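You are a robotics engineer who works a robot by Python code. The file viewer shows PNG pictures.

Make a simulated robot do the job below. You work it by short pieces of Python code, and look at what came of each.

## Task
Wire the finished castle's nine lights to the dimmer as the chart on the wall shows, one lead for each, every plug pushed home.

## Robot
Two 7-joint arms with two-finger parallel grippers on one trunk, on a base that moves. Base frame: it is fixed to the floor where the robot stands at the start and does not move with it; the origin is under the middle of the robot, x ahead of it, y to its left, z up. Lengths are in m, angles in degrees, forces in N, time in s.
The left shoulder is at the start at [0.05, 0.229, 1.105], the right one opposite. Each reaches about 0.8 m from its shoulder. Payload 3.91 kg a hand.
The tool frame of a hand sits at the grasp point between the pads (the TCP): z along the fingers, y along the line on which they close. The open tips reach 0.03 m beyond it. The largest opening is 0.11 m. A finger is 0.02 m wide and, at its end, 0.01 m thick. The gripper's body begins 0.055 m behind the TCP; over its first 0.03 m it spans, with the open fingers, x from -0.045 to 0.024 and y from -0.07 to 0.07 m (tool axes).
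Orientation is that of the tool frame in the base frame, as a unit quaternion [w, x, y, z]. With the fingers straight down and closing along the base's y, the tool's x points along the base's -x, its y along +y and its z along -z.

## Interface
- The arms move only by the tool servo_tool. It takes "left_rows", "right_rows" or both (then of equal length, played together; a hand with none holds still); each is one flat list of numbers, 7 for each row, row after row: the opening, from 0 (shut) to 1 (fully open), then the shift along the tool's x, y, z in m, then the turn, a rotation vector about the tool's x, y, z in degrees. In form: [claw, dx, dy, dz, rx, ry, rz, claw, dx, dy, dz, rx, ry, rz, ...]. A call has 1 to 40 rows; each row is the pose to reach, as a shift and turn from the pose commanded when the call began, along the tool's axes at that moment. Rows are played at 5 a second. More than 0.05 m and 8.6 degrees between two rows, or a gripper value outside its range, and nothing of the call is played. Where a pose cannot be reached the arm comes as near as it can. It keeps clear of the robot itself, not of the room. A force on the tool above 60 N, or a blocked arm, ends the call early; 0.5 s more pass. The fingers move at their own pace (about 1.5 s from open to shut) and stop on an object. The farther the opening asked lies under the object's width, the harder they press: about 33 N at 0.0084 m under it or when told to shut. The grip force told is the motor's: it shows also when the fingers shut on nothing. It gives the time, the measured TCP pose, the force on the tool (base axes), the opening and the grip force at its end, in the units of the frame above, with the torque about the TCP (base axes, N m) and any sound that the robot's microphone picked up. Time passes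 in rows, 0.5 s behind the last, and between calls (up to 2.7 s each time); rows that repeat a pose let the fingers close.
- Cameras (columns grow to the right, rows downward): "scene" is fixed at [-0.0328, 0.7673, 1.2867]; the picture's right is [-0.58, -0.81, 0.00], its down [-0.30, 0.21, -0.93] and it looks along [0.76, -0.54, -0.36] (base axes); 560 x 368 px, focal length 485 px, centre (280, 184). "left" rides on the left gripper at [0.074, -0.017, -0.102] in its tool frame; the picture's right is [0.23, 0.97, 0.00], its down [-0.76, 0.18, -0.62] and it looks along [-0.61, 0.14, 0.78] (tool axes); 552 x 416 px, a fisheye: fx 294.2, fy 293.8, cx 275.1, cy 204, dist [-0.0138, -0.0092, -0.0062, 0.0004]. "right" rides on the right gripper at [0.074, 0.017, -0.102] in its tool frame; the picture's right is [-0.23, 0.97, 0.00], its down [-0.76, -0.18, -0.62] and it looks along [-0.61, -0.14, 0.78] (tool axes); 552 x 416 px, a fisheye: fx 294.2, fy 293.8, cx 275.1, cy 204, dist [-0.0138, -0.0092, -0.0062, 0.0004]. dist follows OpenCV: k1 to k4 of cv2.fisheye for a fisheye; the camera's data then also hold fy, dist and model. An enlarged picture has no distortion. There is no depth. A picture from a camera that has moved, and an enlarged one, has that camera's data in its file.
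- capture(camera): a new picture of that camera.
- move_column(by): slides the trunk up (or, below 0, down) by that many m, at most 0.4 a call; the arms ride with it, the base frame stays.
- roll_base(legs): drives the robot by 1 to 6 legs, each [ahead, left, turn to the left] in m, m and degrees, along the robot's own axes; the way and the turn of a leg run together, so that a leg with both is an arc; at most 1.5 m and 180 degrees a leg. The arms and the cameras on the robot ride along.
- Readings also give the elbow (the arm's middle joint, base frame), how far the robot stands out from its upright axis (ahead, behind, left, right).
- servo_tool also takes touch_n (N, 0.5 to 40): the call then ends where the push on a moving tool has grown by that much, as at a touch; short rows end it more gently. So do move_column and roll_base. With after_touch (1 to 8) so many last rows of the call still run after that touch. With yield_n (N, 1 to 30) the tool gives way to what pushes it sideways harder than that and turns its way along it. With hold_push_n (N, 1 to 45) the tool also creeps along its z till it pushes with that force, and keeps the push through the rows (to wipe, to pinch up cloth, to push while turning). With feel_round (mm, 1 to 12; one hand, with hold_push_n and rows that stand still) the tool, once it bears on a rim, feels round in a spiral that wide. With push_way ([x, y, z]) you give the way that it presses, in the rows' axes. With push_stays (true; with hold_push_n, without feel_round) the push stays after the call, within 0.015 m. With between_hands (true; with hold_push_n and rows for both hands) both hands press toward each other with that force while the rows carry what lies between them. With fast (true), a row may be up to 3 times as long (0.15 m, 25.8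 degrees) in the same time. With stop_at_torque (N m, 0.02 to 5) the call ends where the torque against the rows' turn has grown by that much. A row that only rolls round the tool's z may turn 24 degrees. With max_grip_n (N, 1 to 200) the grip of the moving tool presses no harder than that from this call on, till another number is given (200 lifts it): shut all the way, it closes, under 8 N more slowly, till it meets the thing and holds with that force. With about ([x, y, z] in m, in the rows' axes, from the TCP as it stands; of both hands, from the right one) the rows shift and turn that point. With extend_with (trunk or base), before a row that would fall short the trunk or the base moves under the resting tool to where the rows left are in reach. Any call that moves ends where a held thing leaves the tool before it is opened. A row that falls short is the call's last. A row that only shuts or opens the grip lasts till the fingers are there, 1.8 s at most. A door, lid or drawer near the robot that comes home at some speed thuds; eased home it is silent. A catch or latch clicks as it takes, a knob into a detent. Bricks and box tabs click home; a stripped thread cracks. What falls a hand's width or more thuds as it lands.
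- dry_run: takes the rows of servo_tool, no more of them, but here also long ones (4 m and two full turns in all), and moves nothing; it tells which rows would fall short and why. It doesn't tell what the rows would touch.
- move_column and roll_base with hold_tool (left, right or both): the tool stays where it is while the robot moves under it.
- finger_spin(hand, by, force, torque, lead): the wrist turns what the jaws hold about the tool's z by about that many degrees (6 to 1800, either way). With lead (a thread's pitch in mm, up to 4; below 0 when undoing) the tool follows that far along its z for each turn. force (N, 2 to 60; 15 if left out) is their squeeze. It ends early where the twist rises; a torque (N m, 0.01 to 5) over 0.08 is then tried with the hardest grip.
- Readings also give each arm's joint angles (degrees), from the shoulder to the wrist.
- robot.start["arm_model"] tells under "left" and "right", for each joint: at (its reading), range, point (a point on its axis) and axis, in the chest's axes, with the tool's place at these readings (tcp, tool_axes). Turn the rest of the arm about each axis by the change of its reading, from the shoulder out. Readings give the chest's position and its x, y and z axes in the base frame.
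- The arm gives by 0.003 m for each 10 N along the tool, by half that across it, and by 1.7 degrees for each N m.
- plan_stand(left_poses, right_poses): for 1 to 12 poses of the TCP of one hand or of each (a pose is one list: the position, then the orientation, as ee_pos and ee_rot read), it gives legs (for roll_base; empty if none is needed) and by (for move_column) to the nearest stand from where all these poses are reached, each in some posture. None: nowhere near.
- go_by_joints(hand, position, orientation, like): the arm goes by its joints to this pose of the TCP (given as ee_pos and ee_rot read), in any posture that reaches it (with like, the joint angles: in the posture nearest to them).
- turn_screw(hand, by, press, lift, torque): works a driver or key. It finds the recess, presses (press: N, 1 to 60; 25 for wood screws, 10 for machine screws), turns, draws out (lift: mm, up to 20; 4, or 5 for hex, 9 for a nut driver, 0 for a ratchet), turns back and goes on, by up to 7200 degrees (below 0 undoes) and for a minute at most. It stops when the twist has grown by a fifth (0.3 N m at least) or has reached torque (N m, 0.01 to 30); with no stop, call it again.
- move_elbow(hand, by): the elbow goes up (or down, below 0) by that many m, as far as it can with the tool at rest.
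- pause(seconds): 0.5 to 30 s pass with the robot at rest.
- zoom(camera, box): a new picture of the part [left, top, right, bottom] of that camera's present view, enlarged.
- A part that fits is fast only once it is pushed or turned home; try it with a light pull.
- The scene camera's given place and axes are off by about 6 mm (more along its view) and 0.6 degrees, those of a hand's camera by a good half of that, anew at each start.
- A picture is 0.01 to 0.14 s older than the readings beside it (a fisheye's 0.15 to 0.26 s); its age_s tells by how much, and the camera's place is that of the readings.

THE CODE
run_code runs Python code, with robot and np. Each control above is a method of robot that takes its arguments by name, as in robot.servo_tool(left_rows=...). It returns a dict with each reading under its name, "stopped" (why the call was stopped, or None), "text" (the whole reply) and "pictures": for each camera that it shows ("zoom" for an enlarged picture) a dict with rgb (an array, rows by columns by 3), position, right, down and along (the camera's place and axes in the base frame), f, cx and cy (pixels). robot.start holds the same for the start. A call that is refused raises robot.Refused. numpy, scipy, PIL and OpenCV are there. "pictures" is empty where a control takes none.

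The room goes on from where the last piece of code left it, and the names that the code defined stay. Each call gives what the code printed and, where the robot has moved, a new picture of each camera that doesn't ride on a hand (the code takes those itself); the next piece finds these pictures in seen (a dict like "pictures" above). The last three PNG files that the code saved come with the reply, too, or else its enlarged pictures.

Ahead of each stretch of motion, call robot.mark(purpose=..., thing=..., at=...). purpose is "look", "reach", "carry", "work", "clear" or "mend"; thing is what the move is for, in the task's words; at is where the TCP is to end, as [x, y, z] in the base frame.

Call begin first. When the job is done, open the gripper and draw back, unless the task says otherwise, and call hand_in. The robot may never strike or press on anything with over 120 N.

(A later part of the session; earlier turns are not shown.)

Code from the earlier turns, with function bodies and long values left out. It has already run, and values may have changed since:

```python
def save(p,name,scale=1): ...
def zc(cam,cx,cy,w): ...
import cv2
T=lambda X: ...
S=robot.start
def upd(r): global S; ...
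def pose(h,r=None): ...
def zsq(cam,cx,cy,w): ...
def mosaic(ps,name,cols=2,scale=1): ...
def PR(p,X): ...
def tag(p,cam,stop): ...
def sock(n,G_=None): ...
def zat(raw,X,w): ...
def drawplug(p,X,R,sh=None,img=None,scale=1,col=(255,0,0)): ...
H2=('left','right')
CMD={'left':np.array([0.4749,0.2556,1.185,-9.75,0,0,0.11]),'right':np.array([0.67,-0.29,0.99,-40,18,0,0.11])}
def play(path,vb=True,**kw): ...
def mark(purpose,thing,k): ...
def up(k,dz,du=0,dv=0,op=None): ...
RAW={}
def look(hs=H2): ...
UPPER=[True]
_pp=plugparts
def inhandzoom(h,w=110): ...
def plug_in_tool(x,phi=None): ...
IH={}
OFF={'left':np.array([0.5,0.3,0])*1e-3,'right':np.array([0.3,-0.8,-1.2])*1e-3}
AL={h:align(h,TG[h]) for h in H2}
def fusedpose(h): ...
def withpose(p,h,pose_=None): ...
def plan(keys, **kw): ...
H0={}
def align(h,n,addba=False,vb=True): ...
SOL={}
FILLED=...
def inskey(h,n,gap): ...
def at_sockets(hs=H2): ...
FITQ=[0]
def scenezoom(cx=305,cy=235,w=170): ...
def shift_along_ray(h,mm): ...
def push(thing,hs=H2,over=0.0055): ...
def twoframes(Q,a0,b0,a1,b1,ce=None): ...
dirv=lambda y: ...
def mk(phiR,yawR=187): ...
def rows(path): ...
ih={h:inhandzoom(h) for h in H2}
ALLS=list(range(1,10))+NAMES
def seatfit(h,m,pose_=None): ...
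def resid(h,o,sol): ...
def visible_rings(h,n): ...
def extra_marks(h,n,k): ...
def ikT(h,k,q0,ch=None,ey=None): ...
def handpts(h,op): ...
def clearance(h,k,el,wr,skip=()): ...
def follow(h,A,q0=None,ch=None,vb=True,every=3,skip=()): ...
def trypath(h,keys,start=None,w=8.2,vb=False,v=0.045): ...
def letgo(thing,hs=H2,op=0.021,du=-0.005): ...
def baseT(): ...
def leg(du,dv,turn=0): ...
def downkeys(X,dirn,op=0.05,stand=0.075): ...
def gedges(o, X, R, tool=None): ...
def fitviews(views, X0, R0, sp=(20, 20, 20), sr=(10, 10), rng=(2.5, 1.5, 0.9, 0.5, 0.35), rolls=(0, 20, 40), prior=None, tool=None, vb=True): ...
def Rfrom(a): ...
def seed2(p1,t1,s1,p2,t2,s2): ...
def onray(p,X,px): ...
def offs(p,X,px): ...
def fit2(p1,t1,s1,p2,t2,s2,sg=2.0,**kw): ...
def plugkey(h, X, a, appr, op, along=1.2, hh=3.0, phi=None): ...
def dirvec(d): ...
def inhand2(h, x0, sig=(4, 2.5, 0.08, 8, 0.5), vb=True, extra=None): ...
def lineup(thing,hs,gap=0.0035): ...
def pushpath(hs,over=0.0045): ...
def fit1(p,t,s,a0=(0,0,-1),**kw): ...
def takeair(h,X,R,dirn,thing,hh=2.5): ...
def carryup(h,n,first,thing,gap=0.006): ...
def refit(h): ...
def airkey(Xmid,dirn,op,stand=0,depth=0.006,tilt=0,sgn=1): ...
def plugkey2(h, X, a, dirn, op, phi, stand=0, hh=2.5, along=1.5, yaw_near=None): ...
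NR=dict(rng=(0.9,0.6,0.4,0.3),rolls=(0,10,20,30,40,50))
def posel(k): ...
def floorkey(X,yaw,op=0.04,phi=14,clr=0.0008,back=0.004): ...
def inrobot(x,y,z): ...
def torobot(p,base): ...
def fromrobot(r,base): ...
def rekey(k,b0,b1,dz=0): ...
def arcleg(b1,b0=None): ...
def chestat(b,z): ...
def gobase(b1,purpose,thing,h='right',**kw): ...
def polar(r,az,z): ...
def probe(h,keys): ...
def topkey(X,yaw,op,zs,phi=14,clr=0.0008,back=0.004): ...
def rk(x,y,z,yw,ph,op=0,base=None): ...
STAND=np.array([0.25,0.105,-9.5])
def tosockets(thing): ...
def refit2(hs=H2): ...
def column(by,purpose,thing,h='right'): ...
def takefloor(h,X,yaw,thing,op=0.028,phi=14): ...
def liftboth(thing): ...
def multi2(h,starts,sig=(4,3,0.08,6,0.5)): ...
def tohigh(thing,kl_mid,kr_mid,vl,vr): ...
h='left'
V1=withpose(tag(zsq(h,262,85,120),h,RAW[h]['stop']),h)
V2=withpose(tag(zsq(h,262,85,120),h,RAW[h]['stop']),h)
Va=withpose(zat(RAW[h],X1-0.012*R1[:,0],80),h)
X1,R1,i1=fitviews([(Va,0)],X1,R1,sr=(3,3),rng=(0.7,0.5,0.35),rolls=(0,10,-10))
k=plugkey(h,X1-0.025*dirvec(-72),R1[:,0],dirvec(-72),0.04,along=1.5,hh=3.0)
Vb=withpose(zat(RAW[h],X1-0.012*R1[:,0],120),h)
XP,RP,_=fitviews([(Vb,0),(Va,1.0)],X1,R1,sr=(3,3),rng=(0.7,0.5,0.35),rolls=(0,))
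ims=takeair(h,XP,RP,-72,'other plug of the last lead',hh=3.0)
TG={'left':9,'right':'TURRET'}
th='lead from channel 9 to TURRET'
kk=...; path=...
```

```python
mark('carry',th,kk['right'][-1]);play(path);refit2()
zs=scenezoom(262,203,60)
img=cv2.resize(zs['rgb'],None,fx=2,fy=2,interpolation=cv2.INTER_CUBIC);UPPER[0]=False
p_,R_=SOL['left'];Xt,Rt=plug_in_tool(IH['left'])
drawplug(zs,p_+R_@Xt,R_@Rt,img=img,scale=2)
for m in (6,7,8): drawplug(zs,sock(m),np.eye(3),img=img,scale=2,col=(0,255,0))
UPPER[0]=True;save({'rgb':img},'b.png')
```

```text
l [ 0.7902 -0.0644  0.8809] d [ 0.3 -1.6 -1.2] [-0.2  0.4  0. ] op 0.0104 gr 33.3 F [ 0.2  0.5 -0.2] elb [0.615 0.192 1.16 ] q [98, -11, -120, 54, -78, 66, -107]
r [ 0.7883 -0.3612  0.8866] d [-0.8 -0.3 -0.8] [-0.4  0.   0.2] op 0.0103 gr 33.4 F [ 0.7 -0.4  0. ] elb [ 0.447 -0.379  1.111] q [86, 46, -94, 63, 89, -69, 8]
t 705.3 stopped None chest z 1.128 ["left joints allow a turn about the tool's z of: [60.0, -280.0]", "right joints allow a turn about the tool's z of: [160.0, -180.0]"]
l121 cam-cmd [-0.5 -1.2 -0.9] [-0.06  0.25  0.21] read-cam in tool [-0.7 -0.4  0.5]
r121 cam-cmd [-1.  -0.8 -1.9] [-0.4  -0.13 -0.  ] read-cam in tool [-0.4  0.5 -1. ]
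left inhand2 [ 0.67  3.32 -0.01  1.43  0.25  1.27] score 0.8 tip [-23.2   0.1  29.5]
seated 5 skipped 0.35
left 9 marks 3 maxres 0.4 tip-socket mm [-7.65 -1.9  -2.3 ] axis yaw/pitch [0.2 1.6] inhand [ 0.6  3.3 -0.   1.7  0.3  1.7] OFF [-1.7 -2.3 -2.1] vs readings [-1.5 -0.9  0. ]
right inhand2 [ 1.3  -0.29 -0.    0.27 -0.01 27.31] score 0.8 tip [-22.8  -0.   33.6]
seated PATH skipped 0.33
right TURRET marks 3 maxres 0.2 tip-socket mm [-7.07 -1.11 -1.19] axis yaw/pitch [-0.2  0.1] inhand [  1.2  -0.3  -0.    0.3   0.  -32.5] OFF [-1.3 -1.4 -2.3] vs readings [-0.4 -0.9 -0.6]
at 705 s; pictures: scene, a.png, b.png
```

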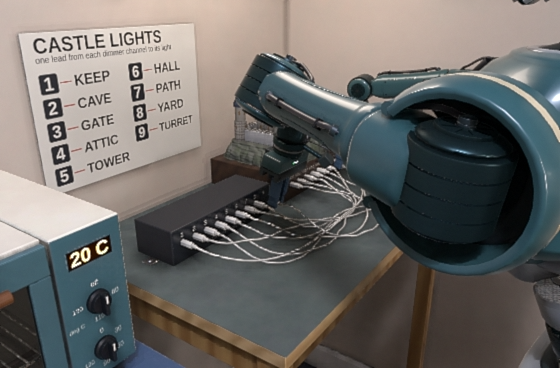

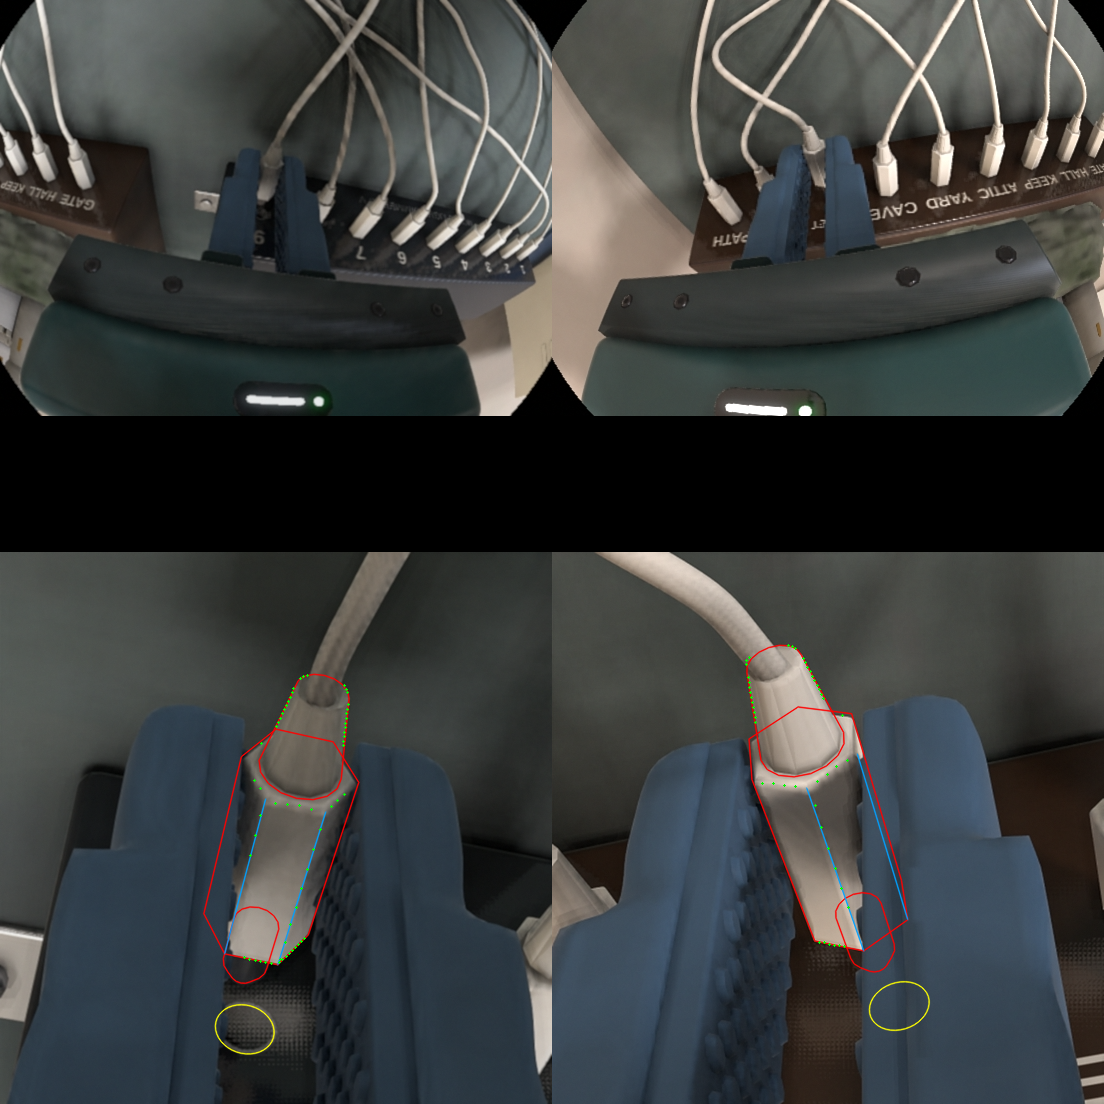

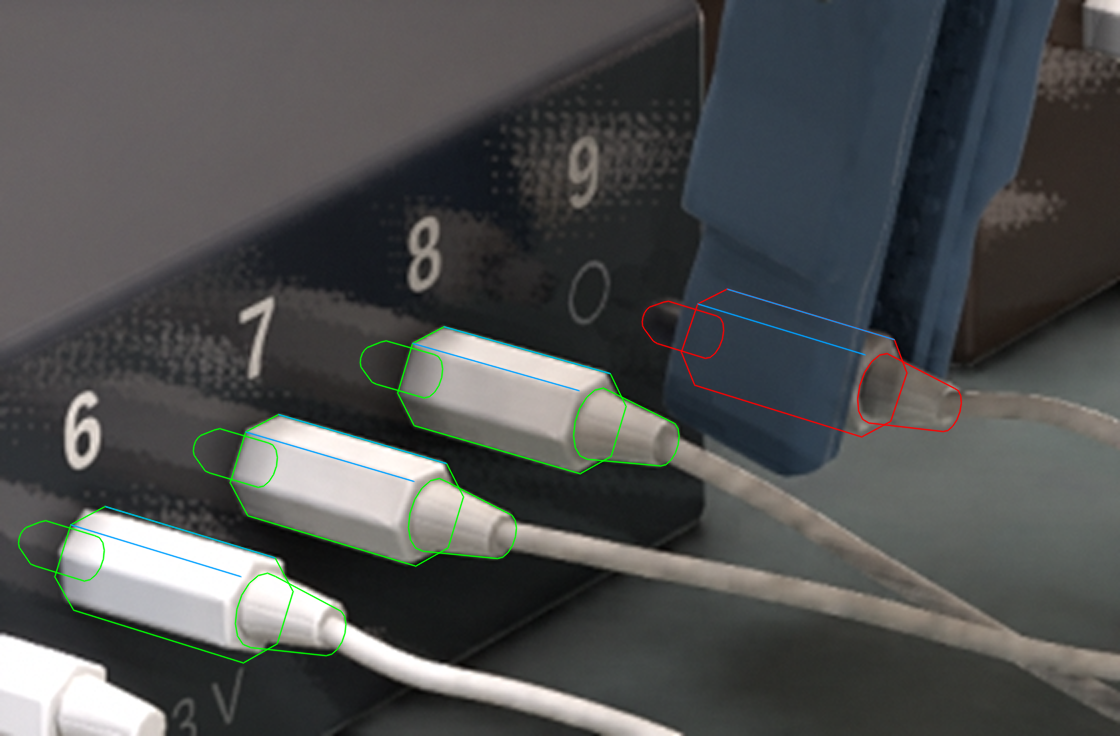

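```python
H0['left']+=0.2
for a in H2: AL[a][0][1]*=0.75
lineup(th,H2,gap=0.003)
if all(np.abs(AL[a][0][1:]).max()<0.0014 for a in H2):
    for a in H2: AL[a][0][1:]*=0.8
    push(th,H2,over=0.0062)
```

```text
l122 cam-cmd [-2.2 -1.4 -0.3] [-0.08  0.    0.07] read-cam in tool [-0.8  0.2  0.6]
r122 cam-cmd [-0.4 -0.8 -1.6] [ 0.17 -0.09  0.02] read-cam in tool [ 0.6 -0.2 -1. ]
left 9 marks 4 maxres 0.6 tip-socket mm [-4.27 -1.09 -0.45] axis yaw/pitch [0.1 0.1] inhand [ 0.4  3.5 -0.   1.7  0.2  2. ] OFF [-2.6 -2.8 -2.6] vs readings [-0.9 -1.5 -1. ]
right TURRET marks 4 maxres 0.6 tip-socket mm [-3.36 -1.37  0.57] axis yaw/pitch [ 0. -0.] inhand [ 1.3 -0.3 -0.   0.2 -0.  27.3] OFF [-1.8 -2.7 -1.7] vs readings [-0.9 -1.7 -0.2]
l [ 0.8059 -0.0627  0.8841] d [-8.8 -2.2 -1.3] [-0.3 -0.7 -0. ] op 0.0104 gr 33.4 F [-14.5   1.3   1. ] elb [0.615 0.184 1.142] q [95, -12, -118, 44, -75, 69, -116]
r [ 0.8052 -0.3612  0.888 ] d [-6.5 -2.2 -0.1] [ 0. -1. -0.] op 0.0103 gr 33.1 F [-12.1   0.7  -1.5] elb [ 0.464 -0.361  1.107] q [85, 41, -93, 54, 90, -71, 4]
t 707.5 stopped None chest z 1.1282 ["left joints allow a turn about the tool's z of: [50.0, -290.0]", "right joints allow a turn about the tool's z of: [160.0, -170.0]", 'heard: snap, snap']
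l123 cam-cmd [-9.  -1.9 -0.7] [-0.39 -0.8   0.09] read-cam in tool [-0.1 -0.4  0.6]
r123 cam-cmd [-6.8 -2.1 -1.8] [ 0.02 -1.03 -0.06] read-cam in tool [-0.6 -0.1 -1.5]
left 9 marks 4 maxres 0.4 tip-socket mm [ 8.   -0.12  0.06] axis yaw/pitch [-0.3 -1.1] inhand [ 0.4  3.5 -0.1  1.  -0.   1.4] OFF [-9.6 -2.5 -1.9] vs readings [-0.7 -0.5  0.1]
left depth mm 8.1
seated CAVE skipped 0.38
seated PATH skipped 0.39
right TURRET marks 2 maxres 0.1 tip-socket mm [ 9.13  0.15 -0.32] axis yaw/pitch [-0.  -1.2] inhand [ 1.2 -0.3  0.  -0.3 -0.1 27.3] OFF [-7.5 -2.2 -1.6] vs readings [-0.8 -0.1 -0.3]
right depth mm 8.8
NOT CONFIRMED
at 707 s; pictures: scene, a.png
```

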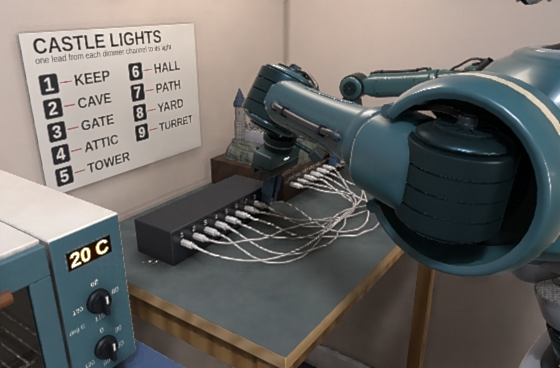

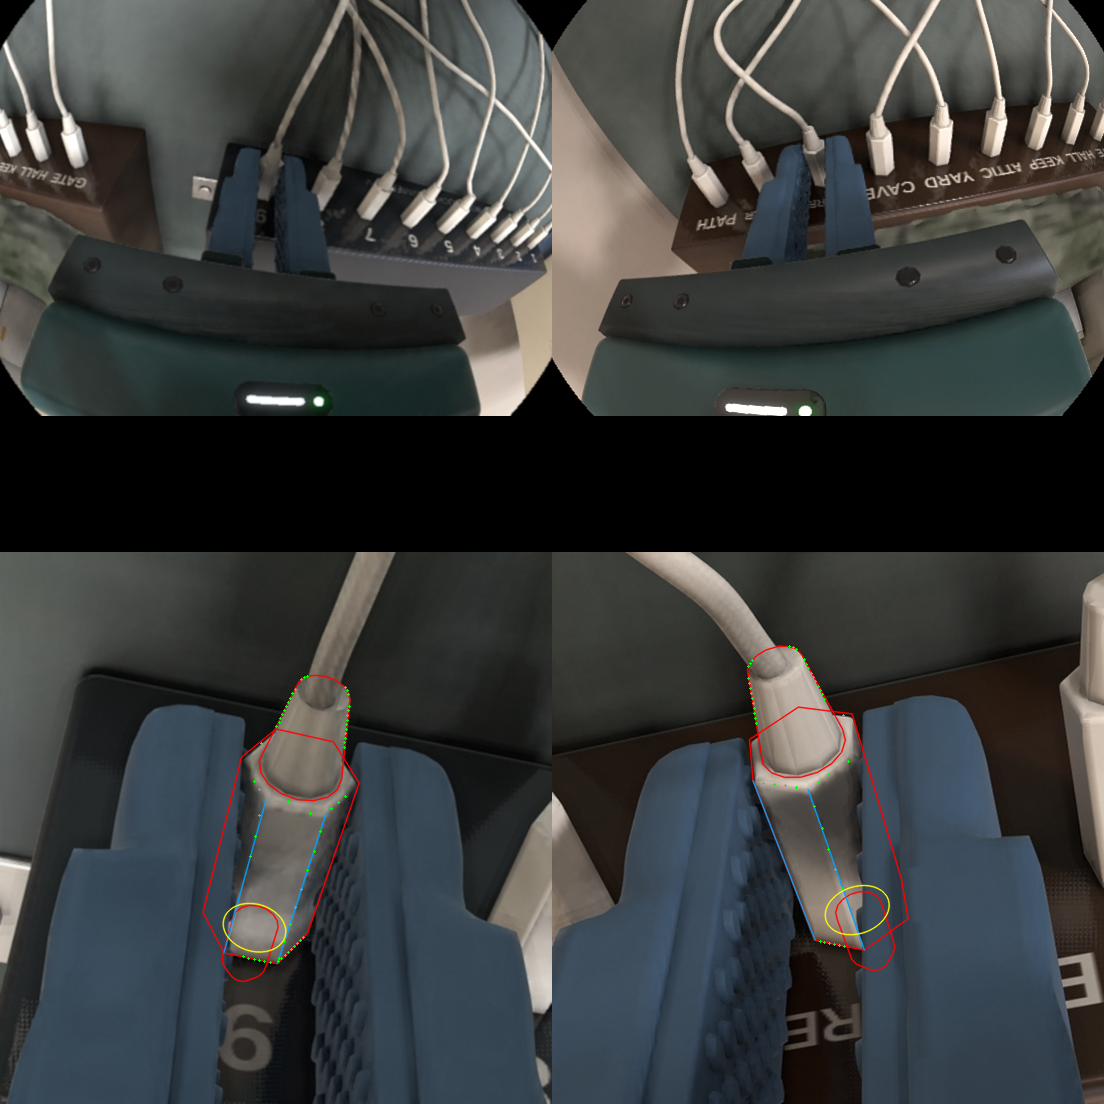

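```python
zs0=scenezoom(262,203,60);p0={a:pose(a)[0].copy() for a in H2}
path={a:np.array([up(CMD[a],0,du=0.0013)]) for a in H2}
mark('work',th,path['right'][-1]);play(path,touch_n=25)
look();zs=scenezoom(262,203,60)
for a in H2:
    ih[a]=inhandzoom(a);d=align(a,TG[a])[0];print(a,'depth',((d[0]+1.15*d[2])*1e3).round(2),'travel',((pose(a)[0]-p0[a])*1e3).round(1))
out=[];UPPER[0]=False
for z_ in (zs0,zs):
    img=cv2.resize(z_['rgb'],None,fx=2,fy=2,interpolation=cv2.INTER_CUBIC)
    for m in (7,8,9): drawplug(z_,sock(m),np.eye(3),img=img,scale=2,col=(0,255,0))
    out.append(img[200:620,300:1050])
UPPER[0]=True;mosaic(out,'b.png',cols=1)
```

```text
l [ 0.8059 -0.0627  0.8842] d [-10.   -2.3  -1.2] [-0.3 -0.8  0.1] op 0.0104 gr 32.6 F [-15.7   0.8  -0.9] elb [0.614 0.182 1.147] q [95, -12, -118, 43, -75, 69, -116]
r [ 0.8054 -0.3613  0.8882] d [-7.6 -2.2  0.1] [-0.1 -1.4 -0.1] op 0.0103 gr 32.8 F [-18.6   1.2  -0.8] elb [ 0.47  -0.358  1.107] q [85, 40, -93, 54, 90, -71, 4]
t 708.0 stopped None chest z 1.1282 ["left joints allow a turn about the tool's z of: [50.0, -290.0]", "right joints allow a turn about the tool's z of: [170.0, -170.0]"]
l124 cam-cmd [-10.3  -2.   -0.6] [-0.39 -0.9   0.13] read-cam in tool [-0.2 -0.3  0.6]
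r124 cam-cmd [-7.8 -1.8 -1.5] [ 0.09 -1.35  0.03] read-cam in tool [-0.5 -0.4 -1.5]
left 9 marks 4 maxres 0.4 tip-socket mm [ 8.67  0.04 -0.08] axis yaw/pitch [-0.1 -1.7] inhand [ 0.2  3.5 -0.   0.5  0.2  0.7] OFF [-10.   -2.5  -1.8] vs readings [ 0.1 -0.4  0.1]
left depth 8.57 travel [ 0.1 -0.   0.1]
seated CAVE skipped 0.38
seated PATH skipped 0.38
right TURRET marks 2 maxres 0.1 tip-socket mm [ 9.16  0.17 -0.35] axis yaw/pitch [ 0.  -1.3] inhand [  1.2  -0.3   0.   -0.1   0.  -32.3] OFF [-8.5 -2.2 -1.6] vs readings [-0.8 -0.2 -0.5]
right depth 8.76 travel [ 0.2 -0.1  0.2]
at 708 s; pictures: scene, b.png
```

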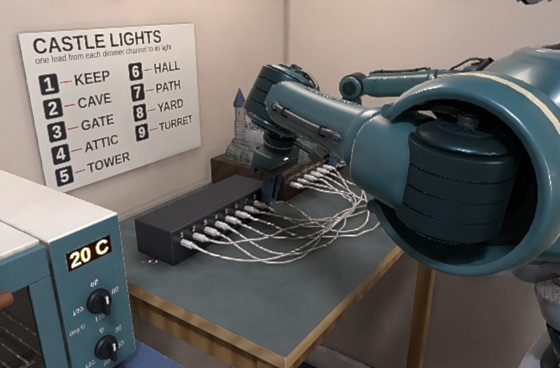

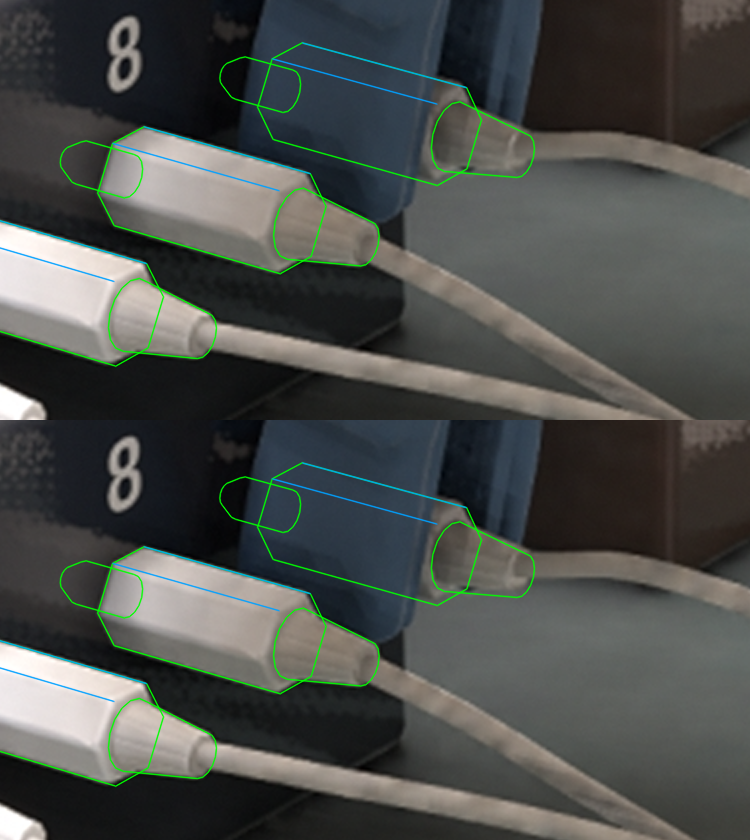

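```python
FILLED.update([9,'TURRET'])
path={a:np.array([up(CMD[a],0,du=du),up(CMD[a],0,du=du,op=0.021)]) for a,du in (('left',-0.009),('right',-0.0072))}
mark('clear',th,path['right'][-1]);play(path,vb=False)
print([(S[a+'_opening'],T(S[a+'_ft_force']).round(1).tolist()) for a in H2])
kk={'left':[up(CMD['left'],0.036,du=-0.008),np.r_[0.67,0.06,0.99,0,10,0,0.06]],'right':[up(CMD['right'],0.034,du=-0.008),np.r_[0.67,-0.29,0.99,0,10,0,0.06]]}
mark('clear',th,kk['right'][-1]);play(plan(kk,w=8,v=0.04))
look()
for a in H2: withpose(RAW[a],a)
zl=withpose(tag(zc('left',*PR(RAW['left'],sock(5)-[0.03,0,0])[0],330),'left',RAW['left']['stop']),'left')
zr=withpose(tag(zc('right',*PR(RAW['right'],sock('YARD')-[0.03,0,0])[0],330),'right',RAW['right']['stop']),'right')
mosaic([RAW['left'],RAW['right'],zl,zr],'a.png')
save(scenezoom(280,215,230),'b.png',2)
```

```text
[(0.0213, [0.3, -1.2, 0.1]), (0.0206, [-0.5, -0.6, 0.7])]
l [0.67   0.0603 0.9903] d [0.  0.3 0.3] [-0.1  0.2 -0.2] op 0.0594 gr 0.2 F [-0.4  0.7 -0.7] elb [0.606 0.34  1.278] q [121, 17, -116, 106, -75, 68, -88]
r [ 0.6702 -0.29    0.9894] d [ 0.2 -0.  -0.6] [-0.1 -0.1 -0.1] op 0.0594 gr 0.0 F [-0.2  0.1  0.8] elb [ 0.37 -0.42  1.15] q [97, 62, -91, 102, 89, -86, 30]
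t 711.0 stopped None chest z 1.1292 ["left joints allow a turn about the tool's z of: [80.0, -280.0]", "right joints allow a turn about the tool's z of: [140.0, -200.0]"]
l125 cam-cmd [ 0.9  0.2 -0.3] [-0.13  0.13 -0.08] read-cam in tool [ 0.7  0.1 -0.8]
r125 cam-cmd [ 1.7 -0.4 -1.4] [-0.13 -0.12 -0.16] read-cam in tool [ 1.3  0.4 -1.1]
at 711 s; pictures: scene, a.png, b.png
```

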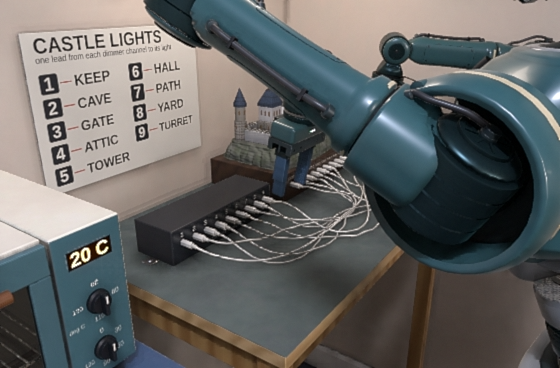

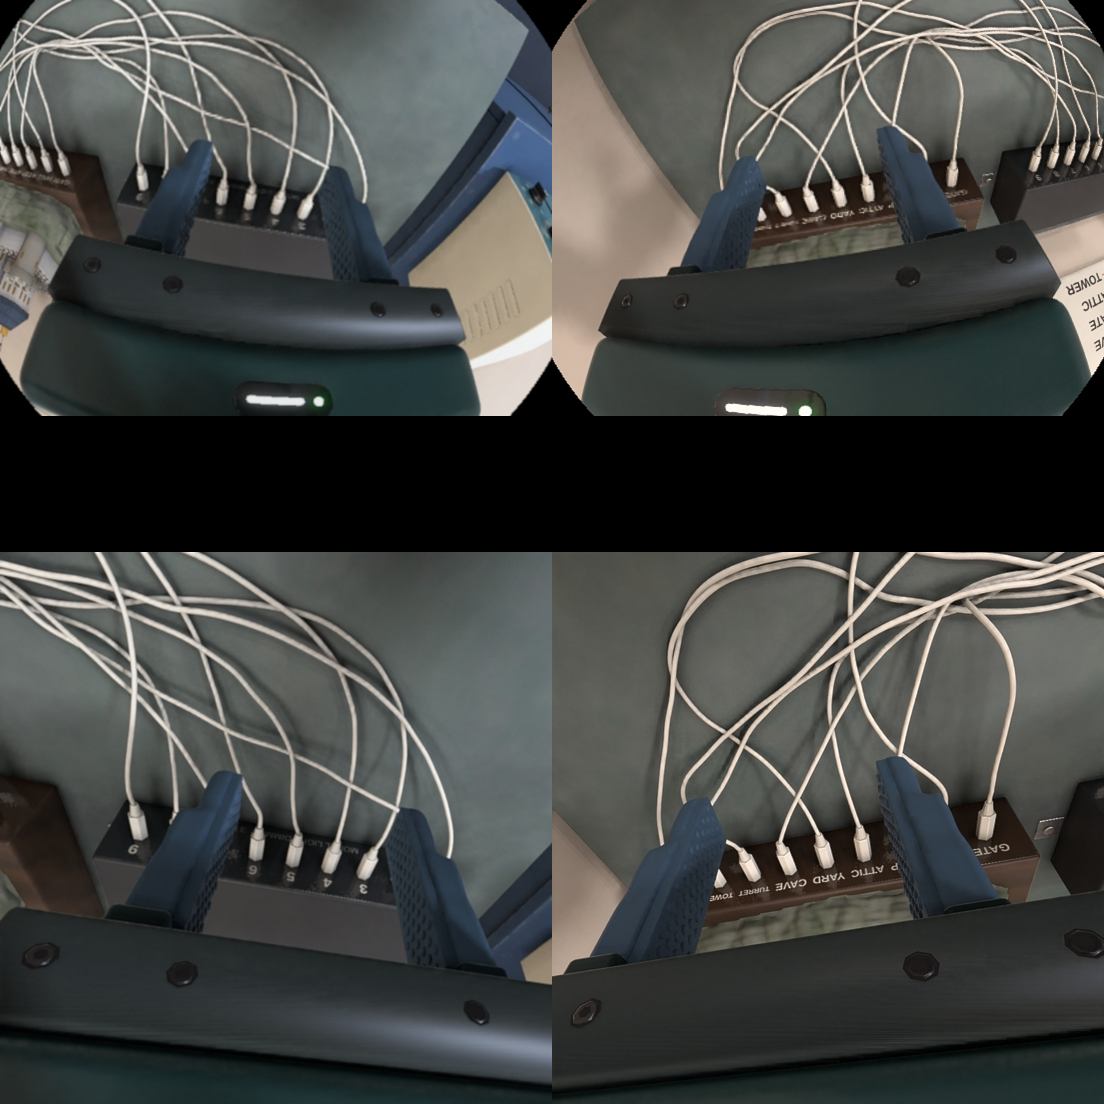

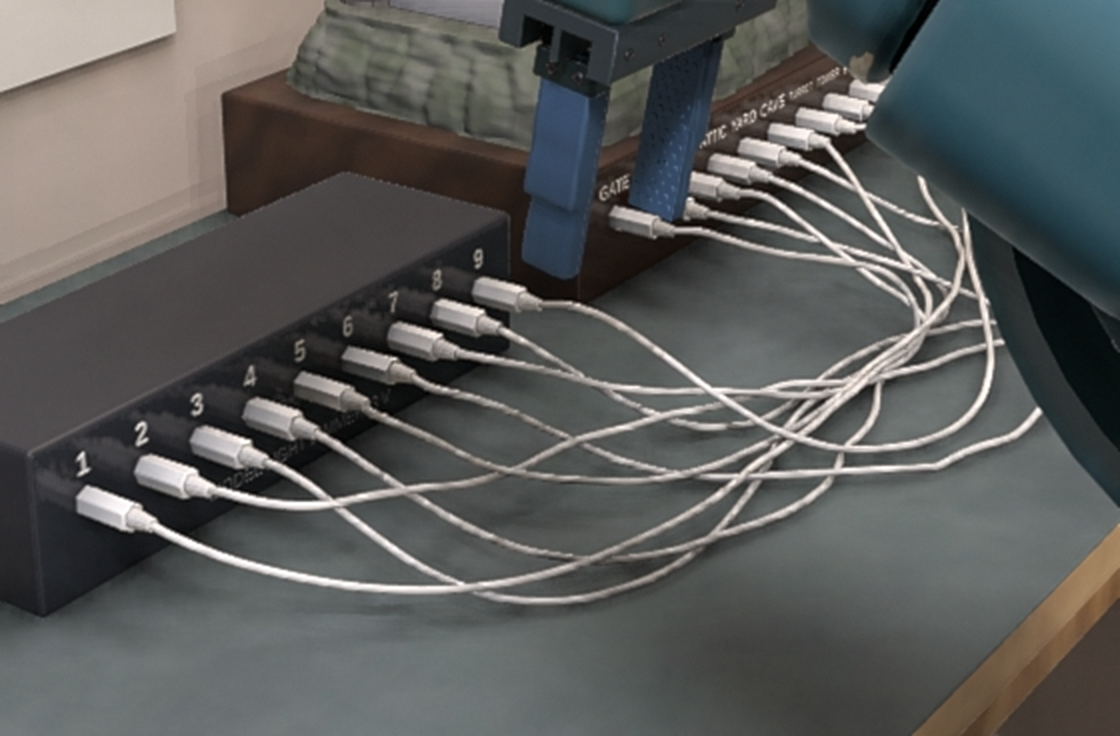

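```python
def overlay(z_,ms,sc_=1):
    img=cv2.resize(z_['rgb'],None,fx=sc_,fy=sc_,interpolation=cv2.INTER_CUBIC)
    for m in ms:
        for b in _pp(sock(m),np.eye(3))[:2]:
            hh=cv2.convexHull(((PR(z_,b)+0.5)*sc_-0.5).astype(np.float32));cv2.polylines(img,[(hh*16).astype(np.int32)],True,(0,255,0),1,cv2.LINE_AA,4)
    return img
sc0=tag(robot.capture(camera='scene')['pictures']['scene'],'scene',None)
ims=[]
for ms in ((1,2,3),(4,5,6),(7,8,9),('KEEP','ATTIC','YARD','CAVE'),('CAVE','TURRET','TOWER')):
    c_=PR(sc0,np.array([sock(m)-[0.017,0,0] for m in ms])).mean(0);ims.append(overlay(scenezoom(c_[0],c_[1],52),ALLS))
mosaic(ims,'a.png',cols=2)
ims=[]
for a,ms in (('right',('ATTIC','YARD')),('right',('CAVE','TURRET')),('left',('GATE','HALL','KEEP')),('right',('GATE',))):
    z_=withpose(zat(RAW[a],np.array([sock(m)-[0.017,0,0] for m in ms]),75),a);ims.append(overlay(z_,ALLS))
mosaic(ims,'b.png',cols=2)
```

```text
at 711 s; pictures: a.png, b.png
```

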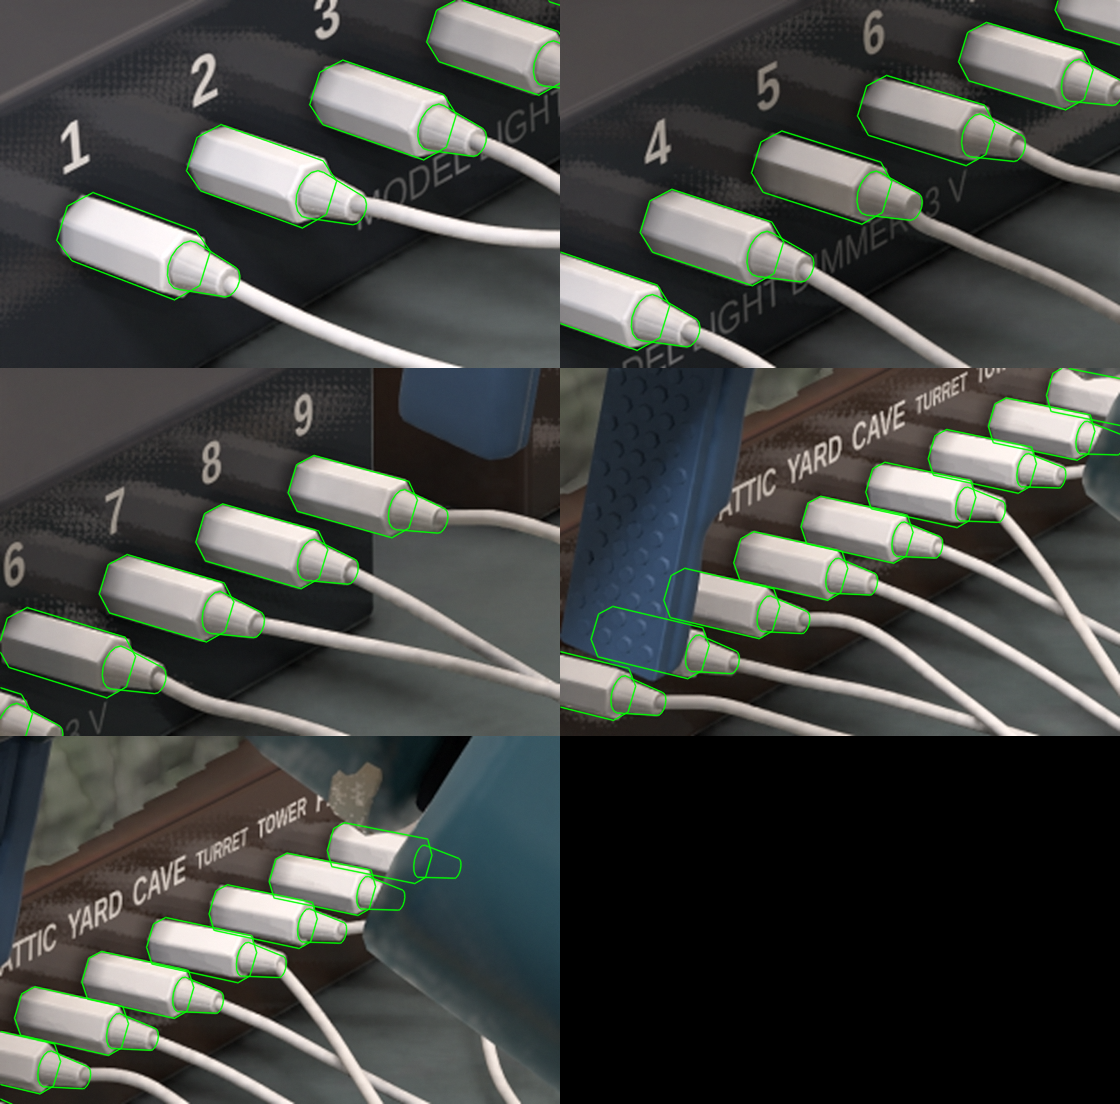

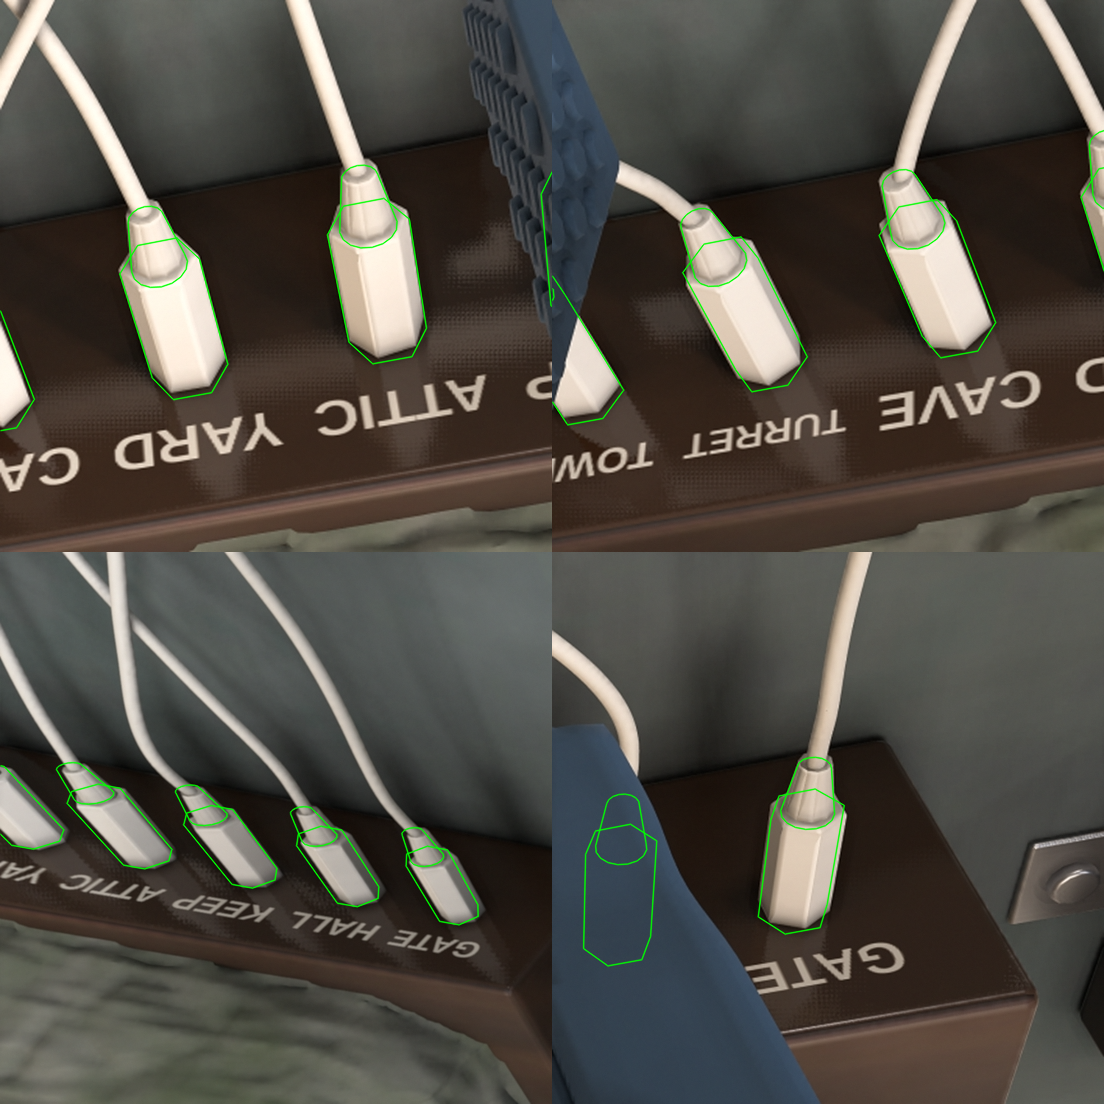

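Request:
hand_in()

```text
Handed in.
```

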